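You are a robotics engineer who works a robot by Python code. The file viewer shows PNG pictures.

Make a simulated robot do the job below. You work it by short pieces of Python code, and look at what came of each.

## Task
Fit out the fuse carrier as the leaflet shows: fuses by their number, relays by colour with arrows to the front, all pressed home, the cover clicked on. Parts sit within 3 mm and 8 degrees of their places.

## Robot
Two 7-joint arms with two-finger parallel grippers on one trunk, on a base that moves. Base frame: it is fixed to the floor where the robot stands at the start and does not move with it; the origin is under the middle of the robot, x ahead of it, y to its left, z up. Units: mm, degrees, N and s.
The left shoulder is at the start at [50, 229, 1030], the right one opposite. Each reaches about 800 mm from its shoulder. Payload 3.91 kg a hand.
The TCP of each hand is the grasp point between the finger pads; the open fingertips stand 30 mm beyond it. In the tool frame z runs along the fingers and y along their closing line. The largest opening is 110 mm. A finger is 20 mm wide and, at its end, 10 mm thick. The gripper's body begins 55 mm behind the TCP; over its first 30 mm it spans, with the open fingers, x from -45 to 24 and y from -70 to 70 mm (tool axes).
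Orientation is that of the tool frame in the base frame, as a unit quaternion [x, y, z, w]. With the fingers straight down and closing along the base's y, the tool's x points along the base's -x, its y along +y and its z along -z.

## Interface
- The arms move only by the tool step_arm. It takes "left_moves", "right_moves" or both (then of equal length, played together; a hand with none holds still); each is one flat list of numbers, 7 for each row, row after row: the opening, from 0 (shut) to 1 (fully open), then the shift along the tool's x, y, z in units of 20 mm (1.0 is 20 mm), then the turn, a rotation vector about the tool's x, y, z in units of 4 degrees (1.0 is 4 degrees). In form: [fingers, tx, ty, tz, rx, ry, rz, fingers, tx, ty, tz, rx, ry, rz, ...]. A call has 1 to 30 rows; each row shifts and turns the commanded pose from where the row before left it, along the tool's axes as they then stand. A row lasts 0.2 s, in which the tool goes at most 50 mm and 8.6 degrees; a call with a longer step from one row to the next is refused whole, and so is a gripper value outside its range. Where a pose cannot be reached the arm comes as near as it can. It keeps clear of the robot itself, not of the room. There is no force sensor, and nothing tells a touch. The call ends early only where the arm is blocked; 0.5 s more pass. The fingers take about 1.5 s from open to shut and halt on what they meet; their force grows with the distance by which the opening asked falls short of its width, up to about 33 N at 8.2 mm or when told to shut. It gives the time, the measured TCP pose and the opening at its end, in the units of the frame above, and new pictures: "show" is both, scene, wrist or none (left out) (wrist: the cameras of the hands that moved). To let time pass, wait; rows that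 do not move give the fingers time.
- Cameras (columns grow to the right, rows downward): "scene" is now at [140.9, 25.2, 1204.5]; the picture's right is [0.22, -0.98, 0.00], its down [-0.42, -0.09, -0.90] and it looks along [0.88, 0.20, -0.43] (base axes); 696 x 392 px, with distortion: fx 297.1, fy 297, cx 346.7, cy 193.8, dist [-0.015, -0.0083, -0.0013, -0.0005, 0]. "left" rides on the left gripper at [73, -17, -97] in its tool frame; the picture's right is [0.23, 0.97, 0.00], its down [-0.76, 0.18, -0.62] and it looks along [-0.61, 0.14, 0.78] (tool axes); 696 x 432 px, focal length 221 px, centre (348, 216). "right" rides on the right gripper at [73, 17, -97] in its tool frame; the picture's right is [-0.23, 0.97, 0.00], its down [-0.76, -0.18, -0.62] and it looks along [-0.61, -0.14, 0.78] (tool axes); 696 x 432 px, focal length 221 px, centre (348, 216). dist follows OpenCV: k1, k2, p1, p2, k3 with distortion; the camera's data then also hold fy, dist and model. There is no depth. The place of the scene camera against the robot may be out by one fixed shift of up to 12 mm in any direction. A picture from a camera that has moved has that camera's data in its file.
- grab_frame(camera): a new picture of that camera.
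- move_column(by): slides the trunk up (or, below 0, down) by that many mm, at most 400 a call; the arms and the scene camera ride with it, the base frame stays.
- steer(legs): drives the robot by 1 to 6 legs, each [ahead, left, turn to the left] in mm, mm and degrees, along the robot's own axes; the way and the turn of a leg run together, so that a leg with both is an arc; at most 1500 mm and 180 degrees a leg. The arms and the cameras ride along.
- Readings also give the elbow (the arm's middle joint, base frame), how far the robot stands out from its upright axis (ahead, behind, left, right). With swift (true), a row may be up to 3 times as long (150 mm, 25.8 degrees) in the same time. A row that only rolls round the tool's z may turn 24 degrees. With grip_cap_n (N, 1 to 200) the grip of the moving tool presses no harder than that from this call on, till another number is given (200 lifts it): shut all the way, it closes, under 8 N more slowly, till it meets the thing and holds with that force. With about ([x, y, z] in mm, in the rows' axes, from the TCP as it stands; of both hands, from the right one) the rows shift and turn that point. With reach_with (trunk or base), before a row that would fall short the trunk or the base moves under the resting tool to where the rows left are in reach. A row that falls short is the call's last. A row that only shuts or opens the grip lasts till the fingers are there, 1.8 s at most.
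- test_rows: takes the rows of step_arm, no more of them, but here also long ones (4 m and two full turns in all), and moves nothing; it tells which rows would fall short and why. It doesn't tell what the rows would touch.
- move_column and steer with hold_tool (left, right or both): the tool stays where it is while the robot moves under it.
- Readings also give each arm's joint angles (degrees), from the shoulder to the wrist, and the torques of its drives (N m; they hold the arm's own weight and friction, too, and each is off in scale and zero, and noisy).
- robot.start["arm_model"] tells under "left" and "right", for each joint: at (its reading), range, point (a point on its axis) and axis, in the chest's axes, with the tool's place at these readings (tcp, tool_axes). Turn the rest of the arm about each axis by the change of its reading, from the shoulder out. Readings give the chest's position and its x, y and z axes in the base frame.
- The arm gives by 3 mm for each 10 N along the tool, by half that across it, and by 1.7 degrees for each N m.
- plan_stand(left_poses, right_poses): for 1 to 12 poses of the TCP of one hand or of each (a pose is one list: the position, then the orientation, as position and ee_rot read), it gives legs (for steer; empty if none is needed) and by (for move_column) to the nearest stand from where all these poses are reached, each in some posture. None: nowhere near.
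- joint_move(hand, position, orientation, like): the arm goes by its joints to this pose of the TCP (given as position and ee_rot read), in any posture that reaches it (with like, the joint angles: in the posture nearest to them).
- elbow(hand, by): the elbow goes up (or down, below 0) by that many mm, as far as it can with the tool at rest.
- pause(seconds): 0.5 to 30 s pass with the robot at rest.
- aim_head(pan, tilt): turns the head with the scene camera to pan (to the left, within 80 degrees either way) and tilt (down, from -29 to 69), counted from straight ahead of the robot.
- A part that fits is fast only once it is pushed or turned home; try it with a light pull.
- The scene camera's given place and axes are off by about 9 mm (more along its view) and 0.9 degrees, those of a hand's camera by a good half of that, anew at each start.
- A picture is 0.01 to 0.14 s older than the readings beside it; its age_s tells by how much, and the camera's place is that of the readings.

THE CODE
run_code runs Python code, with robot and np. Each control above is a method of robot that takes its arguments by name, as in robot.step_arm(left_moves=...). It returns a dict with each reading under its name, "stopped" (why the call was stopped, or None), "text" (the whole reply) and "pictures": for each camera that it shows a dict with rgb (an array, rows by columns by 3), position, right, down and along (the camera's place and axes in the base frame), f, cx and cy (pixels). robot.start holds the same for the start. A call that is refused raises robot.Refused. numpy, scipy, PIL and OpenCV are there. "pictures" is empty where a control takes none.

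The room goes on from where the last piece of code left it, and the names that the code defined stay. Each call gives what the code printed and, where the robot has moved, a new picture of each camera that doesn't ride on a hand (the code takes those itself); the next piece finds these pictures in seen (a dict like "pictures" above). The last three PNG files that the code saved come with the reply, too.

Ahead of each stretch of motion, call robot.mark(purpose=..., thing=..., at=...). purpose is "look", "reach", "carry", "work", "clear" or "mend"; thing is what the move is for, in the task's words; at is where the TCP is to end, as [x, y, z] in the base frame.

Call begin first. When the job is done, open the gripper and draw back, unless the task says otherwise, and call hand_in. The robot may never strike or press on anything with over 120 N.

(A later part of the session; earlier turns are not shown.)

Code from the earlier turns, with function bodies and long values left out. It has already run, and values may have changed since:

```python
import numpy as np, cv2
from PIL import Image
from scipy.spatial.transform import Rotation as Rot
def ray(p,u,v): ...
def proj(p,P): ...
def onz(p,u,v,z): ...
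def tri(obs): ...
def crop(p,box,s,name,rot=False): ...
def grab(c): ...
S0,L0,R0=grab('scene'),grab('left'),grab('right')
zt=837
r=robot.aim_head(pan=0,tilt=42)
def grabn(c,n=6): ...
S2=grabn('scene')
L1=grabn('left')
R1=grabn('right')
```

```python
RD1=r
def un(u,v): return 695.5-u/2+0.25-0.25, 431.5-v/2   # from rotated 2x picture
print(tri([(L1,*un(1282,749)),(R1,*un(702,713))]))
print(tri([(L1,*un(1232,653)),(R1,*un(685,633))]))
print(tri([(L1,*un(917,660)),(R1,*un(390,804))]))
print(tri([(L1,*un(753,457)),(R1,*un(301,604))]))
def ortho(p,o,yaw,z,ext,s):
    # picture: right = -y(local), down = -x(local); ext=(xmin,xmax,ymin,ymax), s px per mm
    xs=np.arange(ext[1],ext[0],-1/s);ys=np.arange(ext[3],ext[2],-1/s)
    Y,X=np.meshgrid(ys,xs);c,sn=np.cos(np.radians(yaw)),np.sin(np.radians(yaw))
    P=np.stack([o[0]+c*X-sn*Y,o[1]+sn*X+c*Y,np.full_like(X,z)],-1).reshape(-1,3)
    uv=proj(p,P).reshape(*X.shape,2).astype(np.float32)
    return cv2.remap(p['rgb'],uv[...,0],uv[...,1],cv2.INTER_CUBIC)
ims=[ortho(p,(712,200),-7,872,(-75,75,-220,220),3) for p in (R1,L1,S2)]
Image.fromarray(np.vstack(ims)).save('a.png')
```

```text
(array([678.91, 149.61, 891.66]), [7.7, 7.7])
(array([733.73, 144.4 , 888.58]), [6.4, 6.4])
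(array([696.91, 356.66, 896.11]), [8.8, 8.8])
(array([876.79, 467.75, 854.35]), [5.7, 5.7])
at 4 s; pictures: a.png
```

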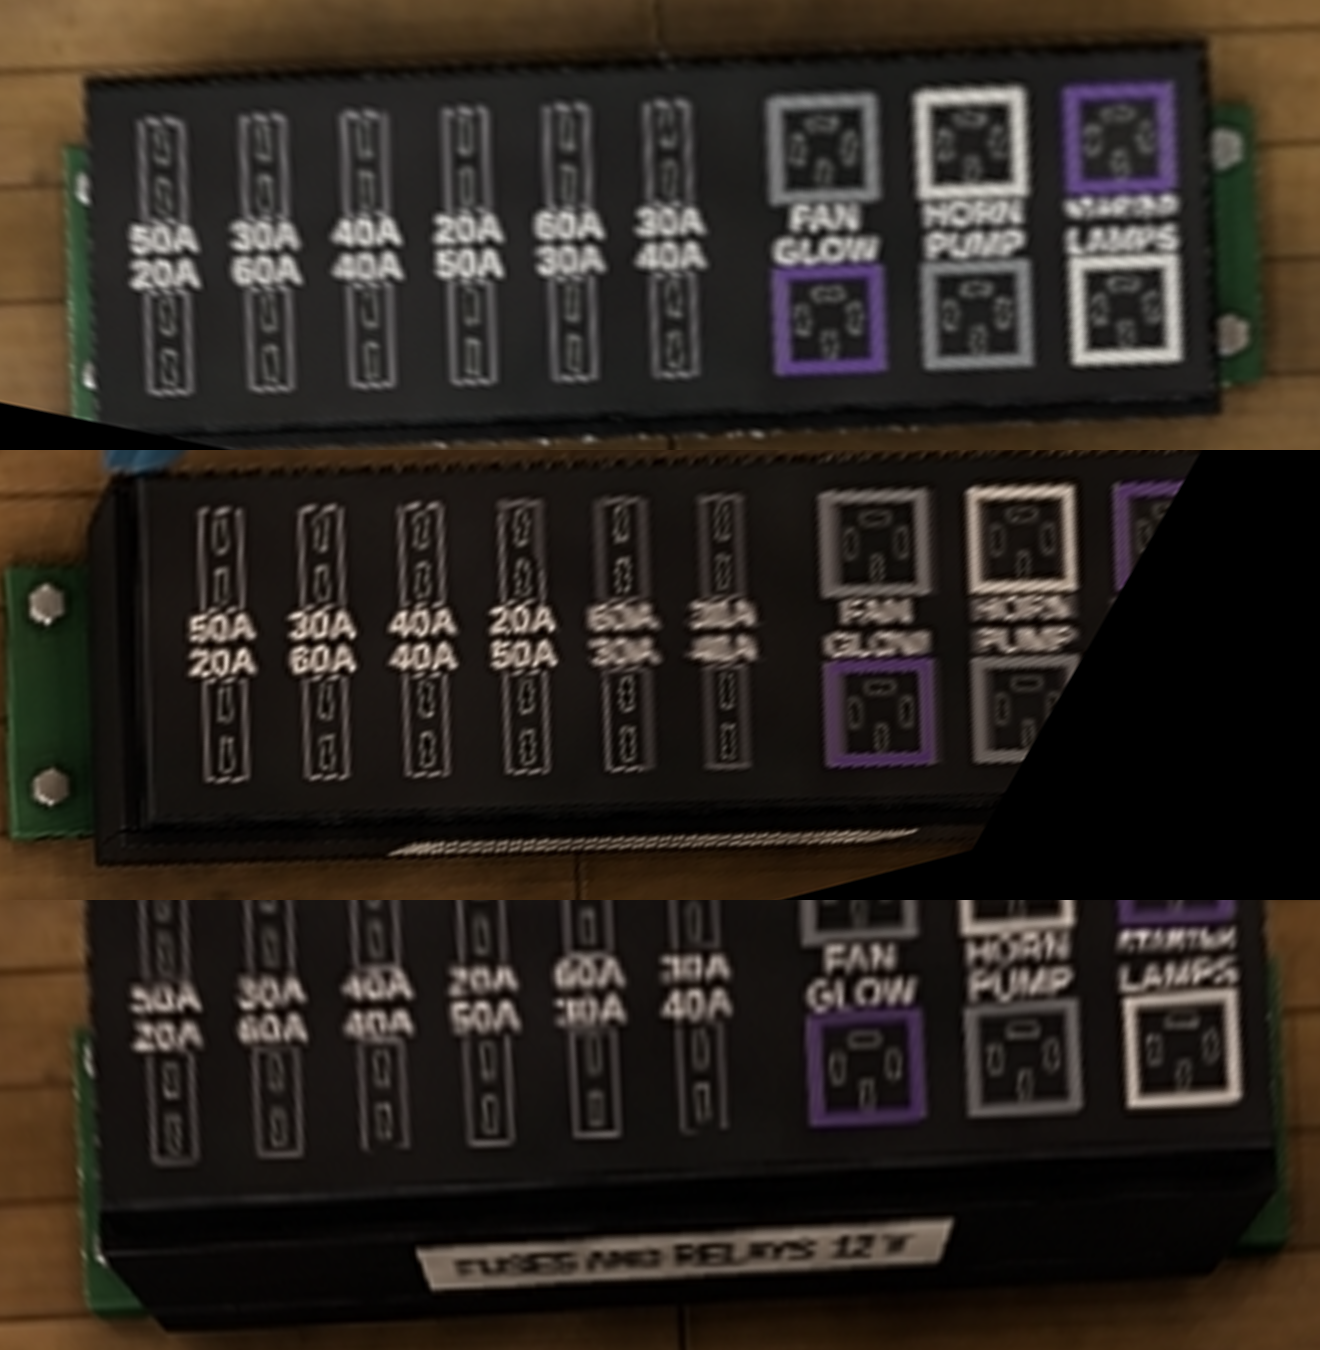

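```python
def nomcam(h):
    s=1 if h=='left' else -1
    Rs=[]
    # exact nominal axes from readings average
    al=np.array([-0.608,0.1425*s,0.781]);al/=np.linalg.norm(al)
    ri=np.array([0.228*s,0.9736,0]);ri-=al*(ri@al);ri/=np.linalg.norm(ri)
    dn=np.cross(al,ri)
    return np.array([73.,-17*s,-97]),np.stack([ri,dn,al],1)
def camdict(t,Rm): return dict(position=t,right=Rm[:,0],down=Rm[:,1],along=Rm[:,2],f=221.,cx=348.,cy=216.)
from PIL import ImageDraw
def overlay(p,box,s,pts=(),lines=(),rot=True,rgb=None,gain=1.0):
    a=p['rgb'] if rgb is None else rgb
    if gain!=1.0: a=(255*(a/255.)**(1/gain)).astype(np.uint8)
    im=Image.fromarray(a).crop(box); im=im.resize((im.width*s,im.height*s),Image.BICUBIC)
    d=ImageDraw.Draw(im)
    f=lambda q:((q[0]+.5-box[0])*s-.5,(q[1]+.5-box[1])*s-.5)
    for q in pts:
        x,y=f(q); d.ellipse([x-2,y-2,x+2,y+2],fill=(255,0,255))
    for L in lines:
        d.line([f(q) for q in L],fill=(0,255,0),width=1)
    return im.rotate(180) if rot else im
for h,p in(('left',L1),('right',R1)):
    c=camdict(*nomcam(h)); print(nomcam(h)[1].T)
    lines=[proj(c,[[10,s*55,-30],[10,s*55,30],[-10,s*55,30],[-10,s*55,-30]]) for s in(1,-1)]+[proj(c,[[10,s*55,30],[10,s*65,30],[10,s*65,10]]) for s in(1,-1)]+[proj(c,[[24,-70,-55],[24,70,-55]])]
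    overlay(p,(130,125,610,345),3,lines=lines,rot=False,gain=1.5).save(h+'.png')
```

```text
[[ 0.23  0.97 -0.  ]
 [-0.76  0.18 -0.62]
 [-0.61  0.14  0.78]]
[[-0.23  0.97  0.  ]
 [-0.76 -0.18 -0.62]
 [-0.61 -0.14  0.78]]
at 4 s; pictures: left.png, right.png
```

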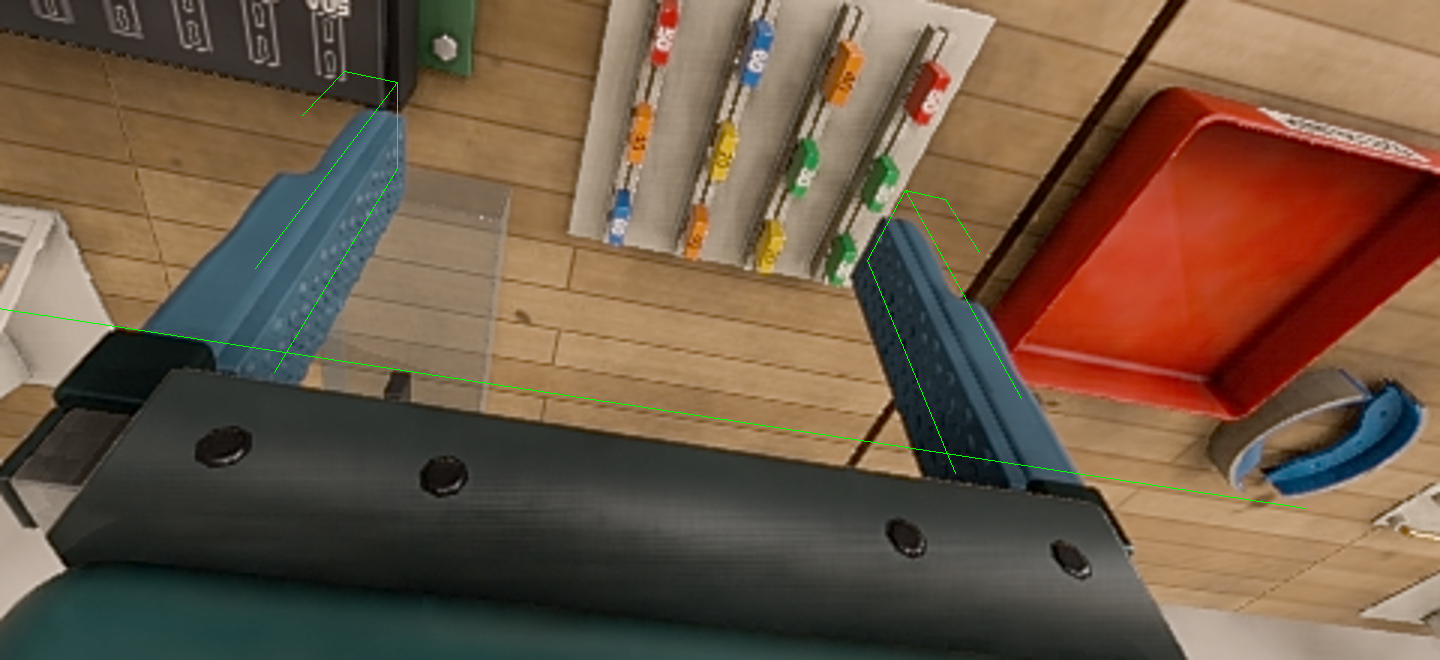

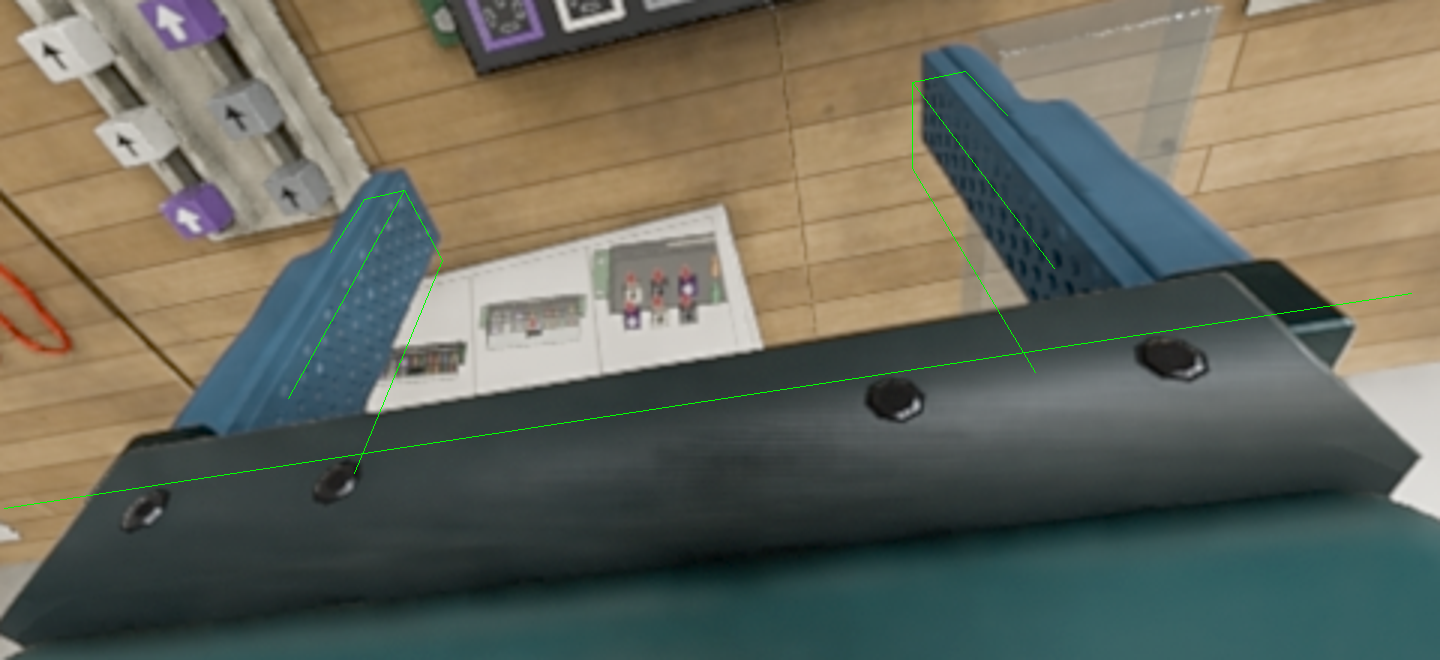

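```python
def gridcrop(p,box,s,gain=1.0,step=5,pts=(),lines=()):
    im=overlay(p,box,s,rot=False,gain=gain,pts=pts,lines=lines); d=ImageDraw.Draw(im)
    for u in range((box[0]+step-1)//step*step,box[2],step):
        x=(u+.5-box[0])*s-.5; d.line([(x,0),(x,6)],fill=(255,255,0)); 
        if u%(2*step)==0: d.text((x+2,6),str(u),fill=(255,255,0))
        for v in range((box[1]+step-1)//step*step,box[3],step):
            y=(v+.5-box[1])*s-.5; d.point([(x,y),(x+1,y),(x,y+1),(x-1,y),(x,y-1)],fill=(255,255,0))
    for v in range((box[1]+step-1)//step*step,box[3],step):
        y=(v+.5-box[1])*s-.5
        if v%(2*step)==0: d.text((2,y-5),str(v),fill=(255,255,0))
    return im
def montage(ims,nc,name):
    w=max(i.width for i in ims)+4;h=max(i.height for i in ims)+4
    M=Image.new('RGB',(w*nc,h*((len(ims)+nc-1)//nc)))
    for k,i in enumerate(ims): M.paste(i,(k%nc*w,k//nc*h))
    M.save(name)
montage([gridcrop(L1,(230,155,280,205),12,1.5),gridcrop(L1,(405,190,455,240),12,1.5),gridcrop(R1,(235,175,285,225),12,1.5),gridcrop(R1,(425,132,475,182),12,1.5)],2,'a.png')
montage([gridcrop(L0,(230,155,280,205),12,1.5),gridcrop(L0,(405,190,455,240),12,1.5),gridcrop(R0,(235,175,285,225),12,1.5),gridcrop(R0,(425,132,475,182),12,1.5)],2,'b.png')
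```

```text
at 4 s; pictures: a.png, b.png
```

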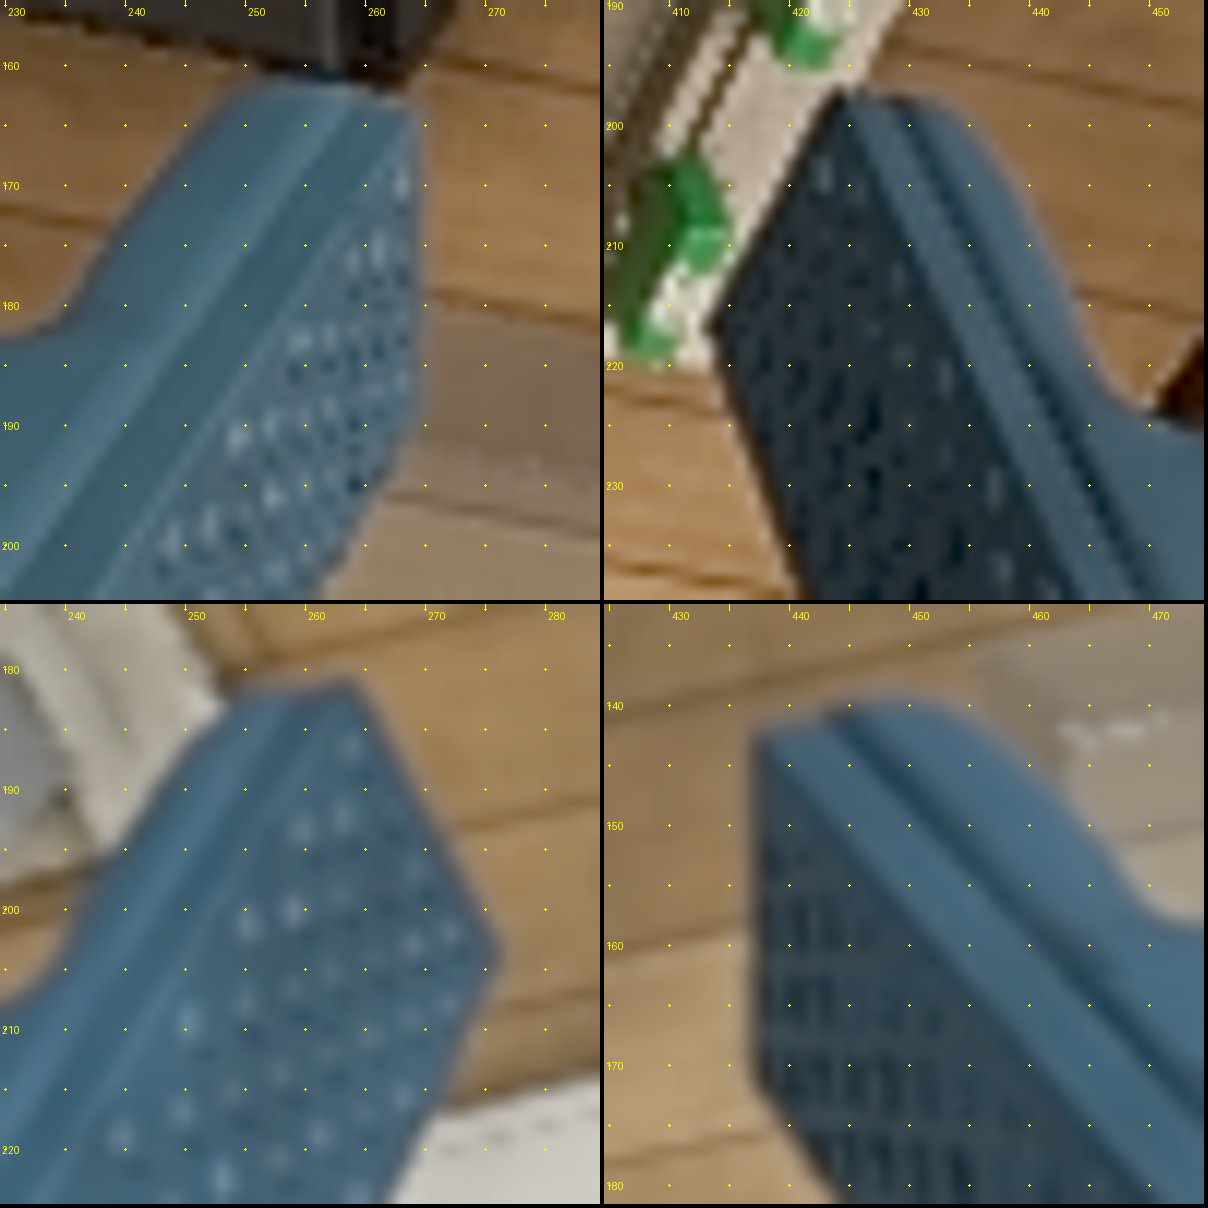

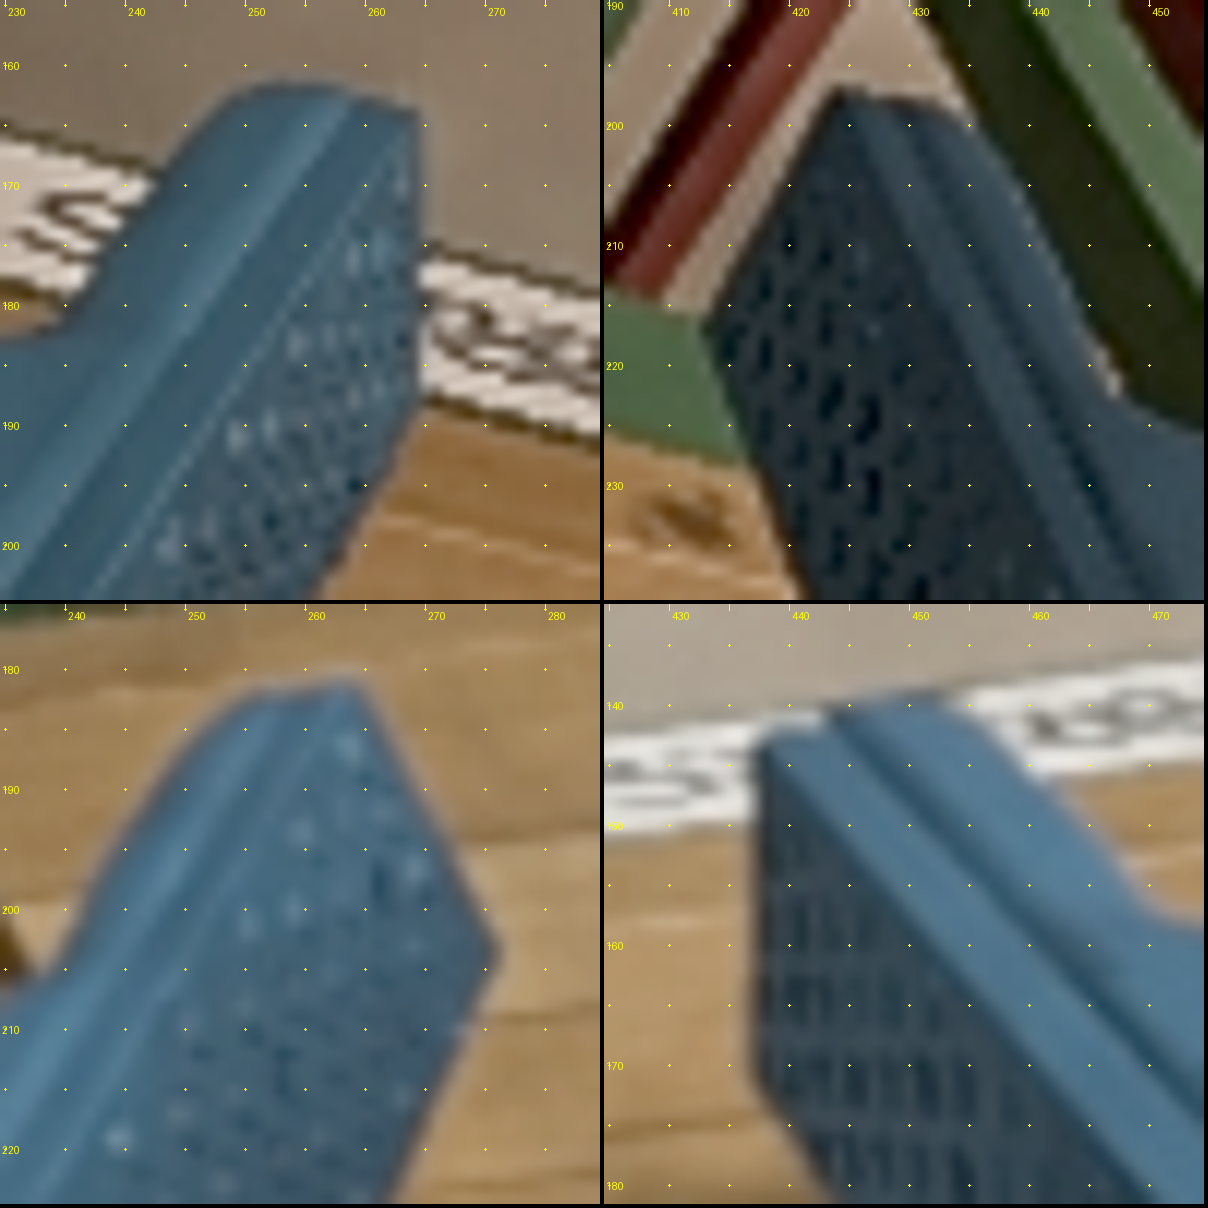

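```python
def z3(X,Y): return (130+(X+.5)/3-.5,125+(Y+.5)/3-.5)
GL=[z3(*q) for q in [(223,446),(443,476),(906,538),(1071,559),(175,370),(47,537),(1100,503)]]
GR=[z3(*q) for q in [(146,510),(336,481),(896,399),(1173,358),(1229,272),(1419,456),(132,452)]]
ims=[]
for p,G in((L1,GL),(R1,GR)):
    for q in G:
        b=(int(q[0])-16,int(q[1])-16,int(q[0])+16,int(q[1])+16); ims.append(gridcrop(p,b,9,1.8,pts=[q]))
montage(ims,5,'a.png'); print(np.array(GL),np.array(GR))
ims=[Image.fromarray(ortho(p,(760,220),-5.5,843,(-200,200,-450,450),0.75)) for p in (R1,L1,S2,R0,L0,S0)]
montage(ims,2,'b.png')
```

```text
[[204.   273.33]
 [277.33 283.33]
 [431.67 304.  ]
 [486.67 311.  ]
 [188.   248.  ]
 [145.33 303.67]
 [496.33 292.33]] [[178.33 294.67]
 [241.67 285.  ]
 [428.33 257.67]
 [520.67 244.  ]
 [539.33 215.33]
 [602.67 276.67]
 [173.67 275.33]]
at 4 s; pictures: a.png, b.png
```

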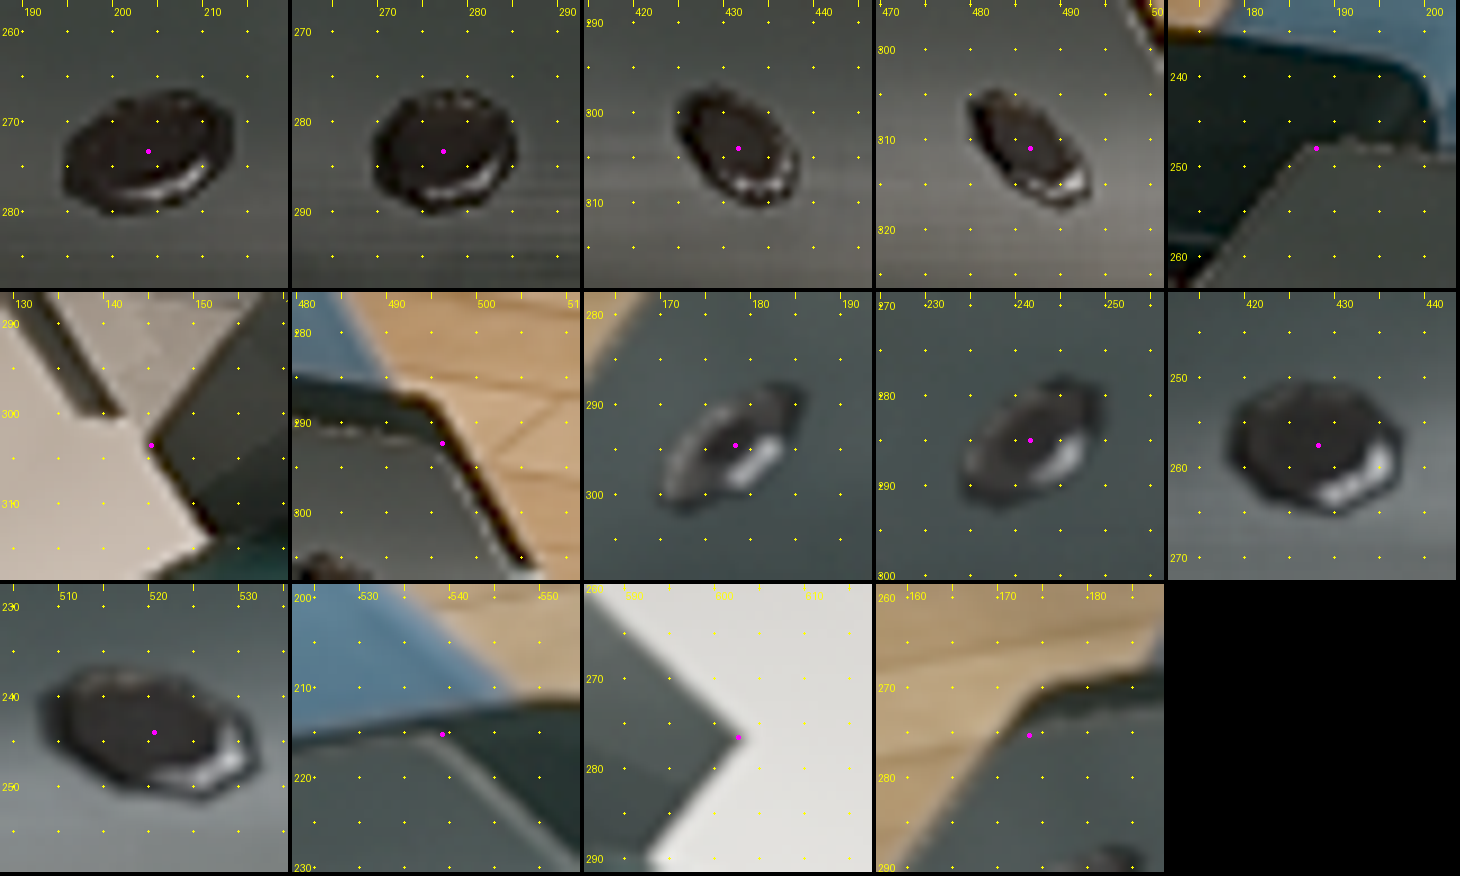

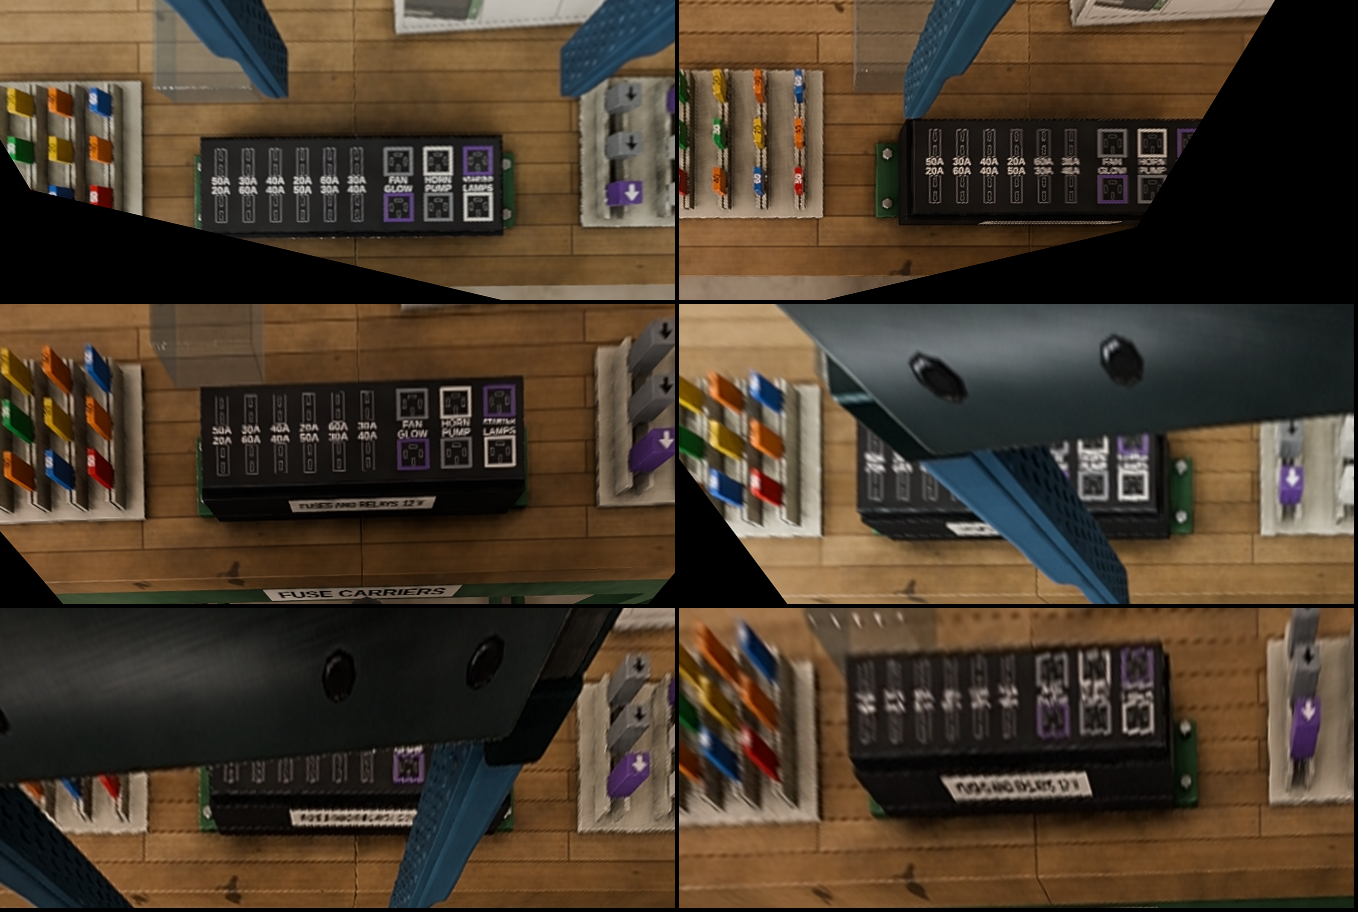

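```python
from scipy.optimize import least_squares
def o2px(p,X,Y,o=(760,220),yaw=-5.5,z=843,ext=(-200,200,-450,450),s=.75):
    x=ext[1]-Y/s;y=ext[3]-X/s;c,sn=np.cos(np.radians(yaw)),np.sin(np.radians(yaw))
    return proj(p,[o[0]+c*x-sn*y,o[1]+sn*x+c*y,z])[0]
V={'R1':R1,'L1':L1,'S2':S2,'R0':R0,'L0':L0,'S0':S0}
for k,p in V.items(): p['cam']={'R':'right','L':'left','S':'scene'}[k[0]]
off={'R1':(0,0),'L1':(679,0),'S2':(0,304),'R0':(679,304),'L0':(0,608),'S0':(679,608)}
man=[('c',dict(R1=(398.5,207),L1=(1113,189),S2=(413,454),L0=(409,768),S0=(1053,720))),
('c',dict(R1=(479,206),S2=(500,451),R0=(1133,485),S0=(1140,718))),
('c',dict(R1=(398,161),L1=(1112,143),S2=(412,403),S0=(1052,669))),
('c',dict(R1=(478,160),S2=(499,401),S0=(1137,664))),
('c',dict(R1=(221,208),L1=(935,189),S2=(223,458))),
('f',dict(L1=(822,217),S2=(145,519),R0=(822,536),L0=(147,832),S0=(818,820))),
('f',dict(R1=(141,81),L1=(823,71),S2=(141,363),R0=(821,385),S0=(812,661))),
('f',dict(R1=(582,226),S2=(598,506),R0=(1262,534),L0=(578,832),S0=(1272,804))),
('f',dict(R1=(396,33),L1=(1075,25),S2=(403,309))),
('f',dict(R1=(507,214),R0=(1181,517),S0=(1186,781))),
('f',dict(L1=(887,201),L0=(206,812)))]
TR=[(t,{k:o2px(V[k],q[0]-off[k][0],q[1]-off[k][1]) for k,q in d.items()},1.0) for t,d in man]
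GOBS={'left':[('tipn',-1,(264.2,163.6)),('tipf',-1,(264.5,188.7)),('tipn',1,(423.8,196.8)),('tipf',1,(412.8,216.8)),
  ('so',-1,(203.9,273.4)),('si',-1,(277.3,283.3)),('si',1,(431.6,303.7)),('so',1,(486.5,311.1)),('b1',-1,(186.8,247.3)),('b2',-1,(145.0,303.5)),('b1',1,(495.5,292.6))],
 'right':[('tipn',-1,(264.0,180.7)),('tipf',-1,(276.5,204.0)),('tipn',1,(437.0,142.3)),('tipf',1,(437.0,171.3)),
  ('so',-1,(178.0,294.8)),('si',-1,(241.8,285.1)),('si',1,(427.9,257.8)),('so',1,(520.0,243.9)),('b1',1,(539.0,214.8)),('b2',1,(603.6,276.7)),('b1',-1,(173.0,274.8))]}
def mount(h,m):
    t,Rm=nomcam(h); return t+Rm@m[:3], Rm@Rot.from_rotvec(np.radians(m[3:])).as_matrix()
def Rof(p):
    M=np.stack([p['right'],p['down'],p['along']],1);U,_,Vt=np.linalg.svd(M);return U@Vt
def corr(p,m,n=np.zeros(6)):
    Rm=Rof(p);q=dict(p);R2=Rm@Rot.from_rotvec(np.radians(m[3:]+n[3:])).as_matrix()
    q.update(position=p['position']+Rm@(m[:3]+n[:3]),right=R2[:,0],down=R2[:,1],along=R2[:,2]);return q
def fproj(p,P):
    P=np.atleast_2d(P)-p['position'];z=P@p['along'];x=P@p['right']/z;y=P@p['down']/z
    if p.get('dist') is not None:
        k1,k2,p1,p2,k3=p['dist'];r2=x*x+y*y;a=1+k1*r2+k2*r2*r2
        x,y=x*a+2*p1*x*y+p2*(r2+2*x*x),y*a+p1*(r2+2*y*y)+2*p2*x*y
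    return np.stack([p['cx']+p['f']*x,p['cy']+p.get('fy',p['f'])*y],1)
def BA(V,TR,init=None,verbose=True,pp=0.0):
    names=list(V);nv=len(names)
    X0=[]
    for t,d,s in TR:
        if init is None: X0.append(tri([(V[k],*q) for k,q in d.items()])[0])
        else:
            if t=='f': X0.append(tri([(init['C'][k],*q) for k,q in d.items()])[0])
            else:
                k=list(d)[0];X0.append(onz(init['C'][k],*d[k],init['z'][t]))
    g0=np.array([9,24,50,-65,24,25,-65,24,57,-55,24,57,-75.])
    x0=np.concatenate([np.zeros(18),np.zeros(3),g0,[880,843.],np.zeros(2),np.zeros(6*nv),np.array(X0).ravel()])
    if init is not None: x0[:38]=init['x'][:38]
    idx={k:[(i,d[k],s) for i,(t,d,s) in enumerate(TR) if k in d] for k in names}
    idx={k:(np.array([a[0] for a in v],int),np.array([a[1] for a in v]).reshape(-1,2),np.array([a[2] for a in v])) for k,v in idx.items()}
    ic=np.array([i for i,t in enumerate(TR) if t[0]=='c'],int);it=np.array([i for i,t in enumerate(TR) if t[0]=='t'],int)
    def unpack(x):
        M={'left':x[0:6],'right':x[6:12],'scene':x[12:18]};C={}
        for j,k in enumerate(names):
            C[k]=corr(V[k],M[V[k]['cam']],x[38+6*j:44+6*j])
            if V[k]['cam']=='scene': C[k]['position']=C[k]['position']+x[18:21]
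            else: C[k]['cx']=348+x[36];C[k]['cy']=216+x[37]
        return M,C,x[38+6*nv:].reshape(-1,3)
    def res(x):
        M,C,X=unpack(x);g=x[21:34];o=[]
        for h in('left','right'):
            c=camdict(*mount(h,M[h]));c['cx']+=x[36];c['cy']+=x[37]
            G=dict(tipn=(g[0],55,30),tipf=(-g[0],55,30),so=g[1:4],si=g[4:7],b1=g[7:10],b2=g[10:13])
            P=np.array([np.array(G[n])*[1,s,1] for n,s,q in GOBS[h]]);o.append((fproj(c,P)-np.array([q for n,s,q in GOBS[h]])).ravel()/0.35)
        o+= [x[0:3]/4,x[3:6]/.5,x[6:9]/4,x[9:12]/.5,x[12:15]/8,x[15:18]/.8,x[18:21]/7,(x[36:38]+.25)/.3]
        o.append((x[38:38+6*nv].reshape(-1,6)/[.8,.8,.8,.12,.12,.12]).ravel())
        o.append((X[ic,2]-x[34])/.02);o.append((X[it,2]-x[35])/.02);o.append([(x[35]-843)/50])
        for k in names:
            i,q,s=idx[k]
            if len(i): o.append(((fproj(C[k],X[i])-q)/s[:,None]).ravel())
        return np.concatenate(o)
    sol=least_squares(res,x0,loss='soft_l1',f_scale=2,x_scale='jac',max_nfev=40)
    M,C,X=unpack(sol.x)
    sd=np.sqrt(np.diag(np.linalg.pinv(sol.jac.T@sol.jac)))
    if verbose:
        print('cost',sol.cost,len(sol.fun));print(M);print('sd',sd[:21]);print('shift',sol.x[18:21],'grip',sol.x[21:34],'z',sol.x[34:36],sd[34:36],'pp',sol.x[36:38])
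        print('gripres',sol.fun[:44]*.35)
        for j,k in enumerate(names):
            i,q,s=idx[k]
            if len(i): print(k,len(i),np.sqrt(np.mean((fproj(C[k],X[i])-q)**2)).round(2),sol.x[38+6*j:44+6*j])
    return dict(M=M,C=C,X=X,x=sol.x,z={'c':sol.x[34],'t':sol.x[35]})
B=BA(V,TR);print(B['X'])
```

```text
cost 29.500417448887493 193
{'left': array([ 2.61, -6.27, -8.83, -0.56, -0.39, -0.09]), 'right': array([-0.6 ,  3.8 ,  3.02, -0.38, -0.19,  0.19]), 'scene': array([-1.11,  6.68,  1.83, -0.13,  0.27,  1.11])}
sd [0.35 0.76 0.26 0.28 0.13 0.08 0.34 0.67 0.27 0.26 0.13 0.06 5.65 5.67
 4.61 0.35 0.29 0.22 4.69 5.3  5.27]
shift [-6.06  6.73  0.34] grip [  9.61  24.35  44.5  -62.57  24.56  24.34 -62.72  22.73  54.41 -53.19
  23.93  53.24 -72.42] z [900.75 843.  ] [ 1.84 50.  ] pp [-0.54 -0.47]
gripres [ 0.19  0.19  0.08  0.03  0.14 -0.28  0.07  0.11  0.22  0.05  0.07  0.01
 -0.07  0.21  0.07  0.11 -0.31 -0.48  0.01 -0.01 -0.26 -0.16  0.18 -0.01
  0.24 -0.22  0.24 -0.01 -0.25 -0.06  0.13 -0.12  0.04  0.07  0.06 -0.29
  0.2  -0.06 -0.4   0.2  -0.01 -0.02 -0.37  0.37]
R1 9 0.42 [ 0.14 -0.09 -0.57  0.06 -0.01  0.03]
L1 7 0.57 [-0.72  0.04 -1.07  0.07 -0.18 -0.08]
S2 9 0.35 [ 0.34 -0.01 -0.3   0.01  0.05  0.  ]
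R0 5 0.49 [ 0.27  0.5  -0.13 -0.09  0.07  0.01]
L0 4 0.62 [ 0.08  0.65  0.03 -0.12  0.02 -0.05]
S0 8 0.57 [-0.35  0.07  0.32 -0.02 -0.04  0.02]
[[677.46 147.33 900.74]
 [669.14  54.07 900.74]
 [730.95 142.63 900.75]
 [722.65  49.87 900.75]
 [697.74 351.65 900.75]
 [687.72 485.44 846.89]
 [882.04 463.92 851.48]
 [633.88 -98.72 844.72]
 [910.08 123.27 851.76]
 [658.86   6.29 857.02]
 [699.41 398.46 854.76]]
at 4 s; pictures: none, as the robot has not moved
```

```python
def yawR(a): 
    c,s=np.cos(np.radians(a)),np.sin(np.radians(a));return np.array([[c,-s,0],[s,c,0],[0,0,1]])
def o2w(X,Y,o,yaw,z,ext,s):
    X=np.asarray(X,float);Y=np.asarray(Y,float)
    P=np.stack([ext[1]-Y/s,ext[3]-X/s,np.zeros_like(X)],-1)@yawR(yaw).T
    return P+[o[0],o[1],z]
def ortho(p,o,yaw,z,ext,s,mask=None,ret=False):
    X,Y=np.meshgrid(np.arange(int(round((ext[3]-ext[2])*s))),np.arange(int(round((ext[1]-ext[0])*s))))
    P=o2w(X,Y,o,yaw,z,ext,s).reshape(-1,3)
    uv=fproj(p,P).reshape(*X.shape,2).astype(np.float32)
    im=cv2.remap(p['rgb'],uv[...,0],uv[...,1],cv2.INTER_CUBIC)
    if not ret: return im
    if mask is None: mask=np.ones(p['rgb'].shape[:2],np.uint8)
    m=cv2.remap(mask.astype(np.uint8),uv[...,0],uv[...,1],cv2.INTER_NEAREST)
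    m&=((P-p['position'])@p['along']>10).reshape(X.shape)
    return im,m>0,uv
def gmask(p,gap=110,held=False):
    # True where the gripper does not hide the scene
    m=np.ones(p['rgb'].shape[:2],np.uint8);m[:2]=0;m[-2:]=0;m[:,:2]=0;m[:,-2:]=0
    if p['cam']=='scene': return m
    c=camdict(*mount(p['cam'],B['M'][p['cam']]))
    def box(x,y,z):
        P=np.array([[a,b,d] for a in x for b in y for d in z],float)
        cv2.fillConvexPoly(m,cv2.convexHull(fproj(c,P).round().astype(np.int32)),0)
    for s in(1,-1):
        box((-12,12),(s*(gap/2-2),s*(gap/2+13)),(-50,32));box((-13,14),(s*(gap/2-2),s*(gap/2+22)),(-55,10));box((-13,20),(s*(gap/2-8),s*(gap/2+26)),(-70,-42))
    box((-20,26),(-60,60),(-75,-51));box((-30,30),(-64,64),(-100,-72))
    m[330:]=0
    if held is not False: box(*held)
    return m
def subpix(Rm):
    _,mx,_,(x,y)=cv2.minMaxLoc(Rm)
    if x<1 or y<1 or x>Rm.shape[1]-2 or y>Rm.shape[0]-2: return None
    w=Rm[y-1:y+2,x-1:x+2].astype(float)
    g=np.array([w[1,2]-w[1,0],w[2,1]-w[0,1]])/2
    H=np.array([[w[1,2]+w[1,0]-2*w[1,1],(w[2,2]+w[0,0]-w[0,2]-w[2,0])/4],[0,w[2,1]+w[0,1]-2*w[1,1]]]);H[1,0]=H[0,1]
    ev=np.linalg.eigvalsh(-H)
    if ev[0]<=0: return None
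    d=-np.linalg.solve(H,g)
    if np.abs(d).max()>1.2: return None
    return x+d[0],y+d[1],mx,ev
def gray(im,sg): 
    g=cv2.cvtColor(im,cv2.COLOR_RGB2GRAY).astype(np.float32);return cv2.GaussianBlur(g,(0,0),sg)
def automatch(C,kind,o,yaw,z,ext,s,half,search,thr,step,order,masks,sig=0.3,cond=.12,blur=1.0):
    O={}
    for k in order:
        im,m,uv=ortho(C[k],o,yaw,z,ext,s,masks[k],True)
        if kind=='t':
            hsv=cv2.cvtColor(cv2.GaussianBlur(im,(0,0),1.5),cv2.COLOR_RGB2HSV)
            m&=(hsv[...,0]>5)&(hsv[...,0]<24)&(hsv[...,1]>75)&(hsv[...,1]<215)
        g=gray(im,blur*s);g=np.log(g+20) if kind=='t' else g
        g=g-cv2.GaussianBlur(g,(0,0),8*s)
        O[k]=(g,cv2.erode(m.astype(np.uint8),np.ones((2*half+5,)*2),borderValue=0)>0)
    out=[];used=np.zeros(g.shape,np.uint8)
    for a in order[:-1]:
        g,m=O[a];e=half+search+1
        mm=(m&(used==0)).astype(np.uint8);mm[:e]=0;mm[-e:]=0;mm[:,:e]=0;mm[:,-e:]=0
        pts=cv2.goodFeaturesToTrack(g,150,0.03,step,mask=mm,blockSize=half)
        if pts is None: continue
        for x,y in pts[:,0].astype(int):
            T=g[y-half:y+half+1,x-half:x+half+1];d={a:fproj(C[a],o2w(x,y,o,yaw,z,ext,s))[0]}
            for b in order:
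                if b==a or not O[b][1][y,x]: continue
                q=subpix(cv2.matchTemplate(O[b][0][y-half-search:y+half+search+1,x-half-search:x+half+search+1],T,cv2.TM_CCOEFF_NORMED))
                if q is None or q[2]<thr or q[3][0]<cond*q[3][1]: continue
                d[b]=fproj(C[b],o2w(x+q[0]-search,y+q[1]-search,o,yaw,z,ext,s))[0]
            if len(d)>1: out.append((kind,d,sig));cv2.circle(used,(x,y),step,1,-1)
    return out
MK={k:gmask(p) for k,p in V.items()}
for it in range(2):
    Tc=automatch(B['C'],'c',(712,205),-5.5,B['z']['c'],(-65,65,-190,190),2,22,7,.8,44,['R1','L1','S2','R0','L0'],MK)
    Tt=automatch(B['C'],'t',(850,220),-5.5,847 if it==0 else B['z']['t'],(-330,330,-650,650),1,15,7,.8,40,['R1','L1','S2','R0','L0'],MK,sig=.5)
    print(len(Tc),len(Tt))
    if it==0: B['z']['t']=847;B['x'][35]=847
    B=BA(V,TR+Tc+Tt,init=B)
ims=[Image.fromarray(ortho(B['C'][k],(712,205),-5.5,B['z']['c'],(-65,65,-200,200),3)) for k in ('R1','L1','S2')]
montage(ims,1,'a.png')
```

```text
38 18
cost 24.96531629770647 543
{'left': array([ 1.92, -5.56, -8.66, -0.31, -0.13, -0.07]), 'right': array([ 0.07,  4.57,  3.36, -0.11, -0.41,  0.17]), 'scene': array([-1.3 ,  9.08,  0.65, -0.34,  0.22,  1.24])}
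sd [0.24 0.45 0.25 0.15 0.09 0.06 0.24 0.39 0.24 0.15 0.09 0.05 5.07 5.3
 4.29 0.15 0.14 0.13 4.45 5.03 5.17]
shift [-5.03  4.77 -1.87] grip [  9.57  23.17  45.05 -62.15  23.14  24.76 -62.14  21.75  54.89 -52.81
  22.68  53.89 -72.07] z [892.53 837.71] [1.08 1.24] pp [-0.48 -0.27]
gripres [ 0.17  0.21 -0.05  0.07  0.1  -0.1   0.06  0.26  0.2   0.15  0.05 -0.
  0.03  0.1   0.12 -0.02 -0.31 -0.37 -0.03  0.05 -0.29 -0.2   0.13  0.07
  0.16 -0.15  0.3  -0.18 -0.07 -0.18  0.12 -0.16  0.07  0.11  0.02 -0.17
  0.2   0.01 -0.35  0.18 -0.02 -0.04 -0.39  0.37]
R1 62 0.13 [ 0.29  0.02  0.71 -0.05 -0.04  0.06]
L1 40 0.14 [ 0.14 -0.2  -0.53  0.07  0.01 -0.04]
S2 60 0.16 [ 0.18  0.02 -0.2   0.01  0.03  0.01]
R0 10 0.26 [-0.26  0.25 -0.24 -0.03  0.03  0.02]
L0 9 0.28 [-0.03 -0.    0.11 -0.01  0.01  0.04]
S0 8 0.37 [-0.19  0.06  0.21 -0.01 -0.03  0.01]
39 17
cost 25.006601306780794 545
{'left': array([ 1.9 , -5.5 , -8.65, -0.29, -0.12, -0.07]), 'right': array([ 0.08,  4.62,  3.37, -0.09, -0.41,  0.16]), 'scene': array([-1.24,  9.17,  0.61, -0.34,  0.2 ,  1.24])}
sd [0.24 0.44 0.25 0.15 0.09 0.06 0.24 0.38 0.24 0.14 0.09 0.05 5.07 5.31
 4.29 0.15 0.13 0.13 4.45 5.03 5.18]
shift [-5.01  4.73 -1.88] grip [  9.57  23.13  45.04 -62.16  23.11  24.75 -62.15  21.72  54.88 -52.82
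  22.66  53.87 -72.09] z [892.36 837.62] [1.06 1.24] pp [-0.47 -0.26]
gripres [ 0.17  0.21 -0.05  0.07  0.1  -0.09  0.05  0.27  0.2   0.14  0.06 -0.01
  0.04  0.1   0.12 -0.01 -0.31 -0.38 -0.03  0.05 -0.29 -0.2   0.13  0.06
  0.16 -0.16  0.3  -0.19 -0.07 -0.18  0.12 -0.16  0.07  0.12  0.03 -0.17
  0.2   0.01 -0.36  0.19 -0.02 -0.04 -0.4   0.37]
R1 62 0.12 [ 0.25  0.    0.76 -0.06 -0.03  0.06]
L1 42 0.14 [ 0.17 -0.2  -0.5   0.07  0.01 -0.04]
S2 57 0.16 [ 0.17  0.02 -0.2   0.01  0.03  0.01]
R0 13 0.24 [-0.23  0.22 -0.28 -0.03  0.03  0.02]
L0 8 0.29 [-0.06  0.05  0.08 -0.    0.01  0.04]
S0 8 0.36 [-0.18  0.06  0.2  -0.01 -0.02  0.01]
at 4 s; pictures: a.png
```

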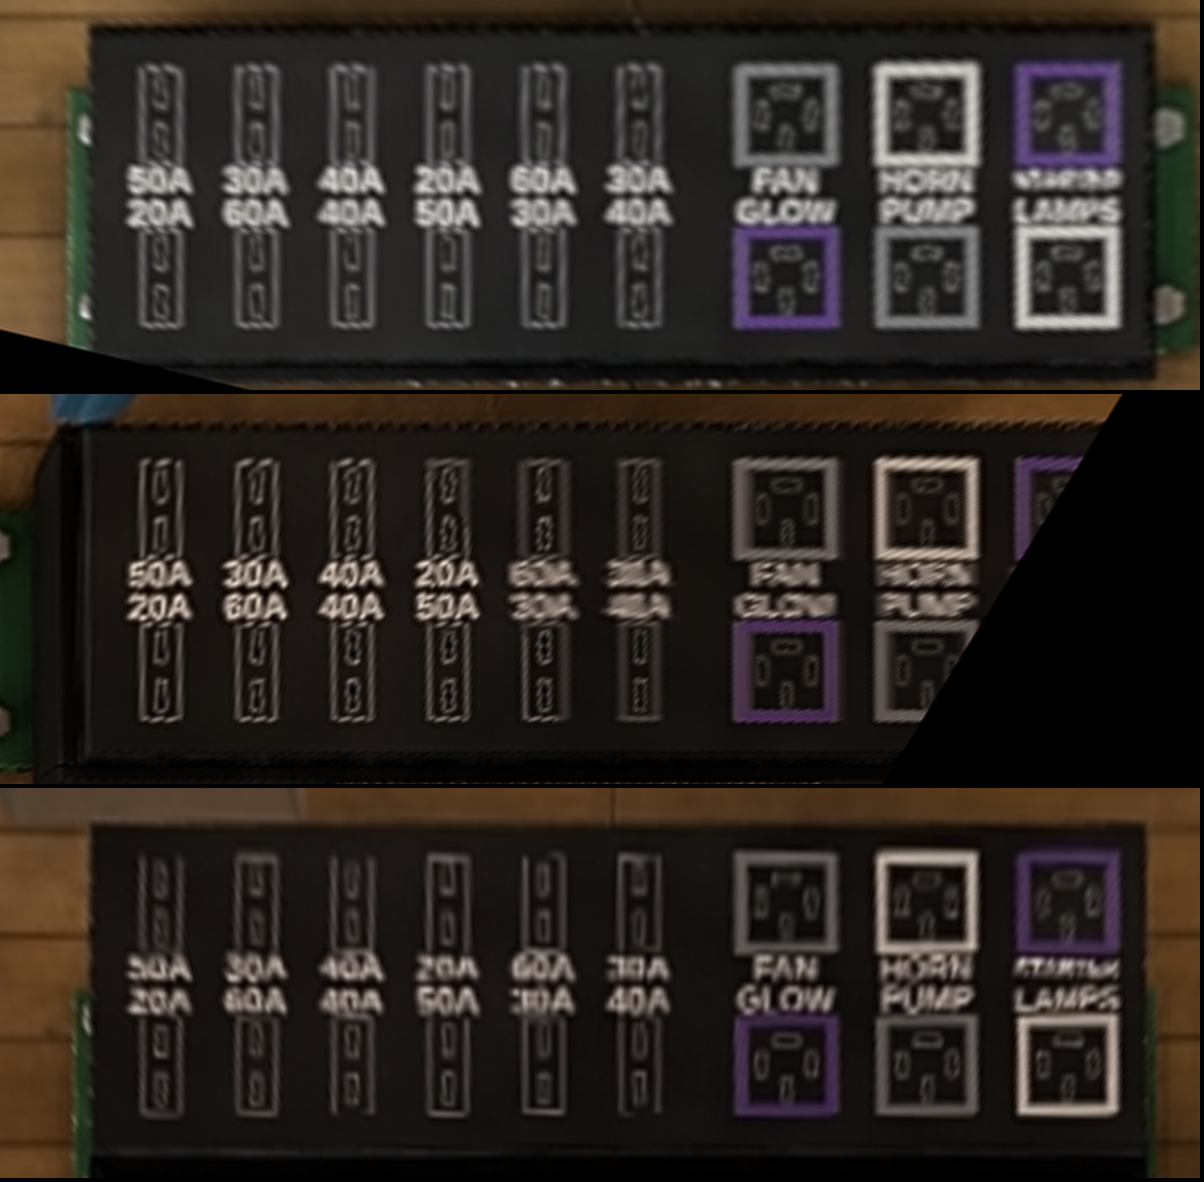

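```python
C=B['C']
def u7(X,Y): return (310+(1119-X+.5)/7-.5, 90+(979-Y+.5)/7-.5)
Lf=[(205,492),(400,545),(610,592),(828,642),(315,283),(495,320),(688,357),(887,402),(408,102),(580,135),(757,170),(936,203)]
Sf=[(36,433),(104,430),(174,428),(245,425),(96,375),(158,373),(220,371),(285,370),(146,327),(202,326),(260,325),(319,323)]
for a,b in zip(Lf,Sf): print(tri([(C['L1'],*u7(*a)),(C['S2'],b[0]/2-.25,b[1]/2-.25)]))
Rr=[(1019,599),(1099,575),(975,536),(1047,518),(938,484),(1007,467)];Sr=[(1204,406),(1313,402),(1153,352),(1255,349),(1111,307),(1204,304)]
for a,b in zip(Rr,Sr): print(tri([(C['R1'],695.25-a[0]/2,431.25-a[1]/2),(C['S2'],b[0]/2-.25,b[1]/2-.25)]))
ims=[Image.fromarray(ortho(C[k],(790,570),-5.5,879,(-105,105,-115,115),3)) for k in ('L1','S2')]+[Image.fromarray(ortho(C[k],(725,-180),-5.5,890,(-105,105,-115,115),3)) for k in ('R1','S2')]
montage(ims,2,'a.png')
```

```text
(array([746.23, 661.59, 878.92]), [0.2, 0.2])
(array([740.68, 611.25, 880.25]), [1.4, 1.4])
(array([736.59, 561.52, 880.22]), [1.5, 1.5])
(array([732.03, 511.6 , 881.28]), [1.9, 1.9])
(array([804.77, 655.02, 879.99]), [1.0, 1.0])
(array([800.99, 606.51, 879.56]), [1.4, 1.4])
(array([795.92, 556.49, 880.99]), [0.7, 0.7])
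(array([790.43, 506.47, 881.05]), [0.9, 0.9])
(array([865.21, 649.94, 880.13]), [1.1, 1.1])
(array([858.94, 599.58, 881.27]), [0.5, 0.5])
(array([853.17, 549.67, 881.81]), [0.2, 0.2])
(array([849.12, 500.91, 881.82]), [0.4, 0.4])
(array([ 667.78, -137.58,  883.31]), [0.3, 0.3])
(array([ 661.58, -220.01,  882.73]), [1.0, 1.0])
(array([ 727.39, -143.54,  882.13]), [0.3, 0.3])
(array([ 719.49, -222.43,  883.07]), [0.5, 0.5])
(array([ 785.83, -147.79,  882.55]), [0.1, 0.1])
(array([ 779.59, -228.89,  882.93]), [0.3, 0.3])
at 4 s; pictures: a.png
```

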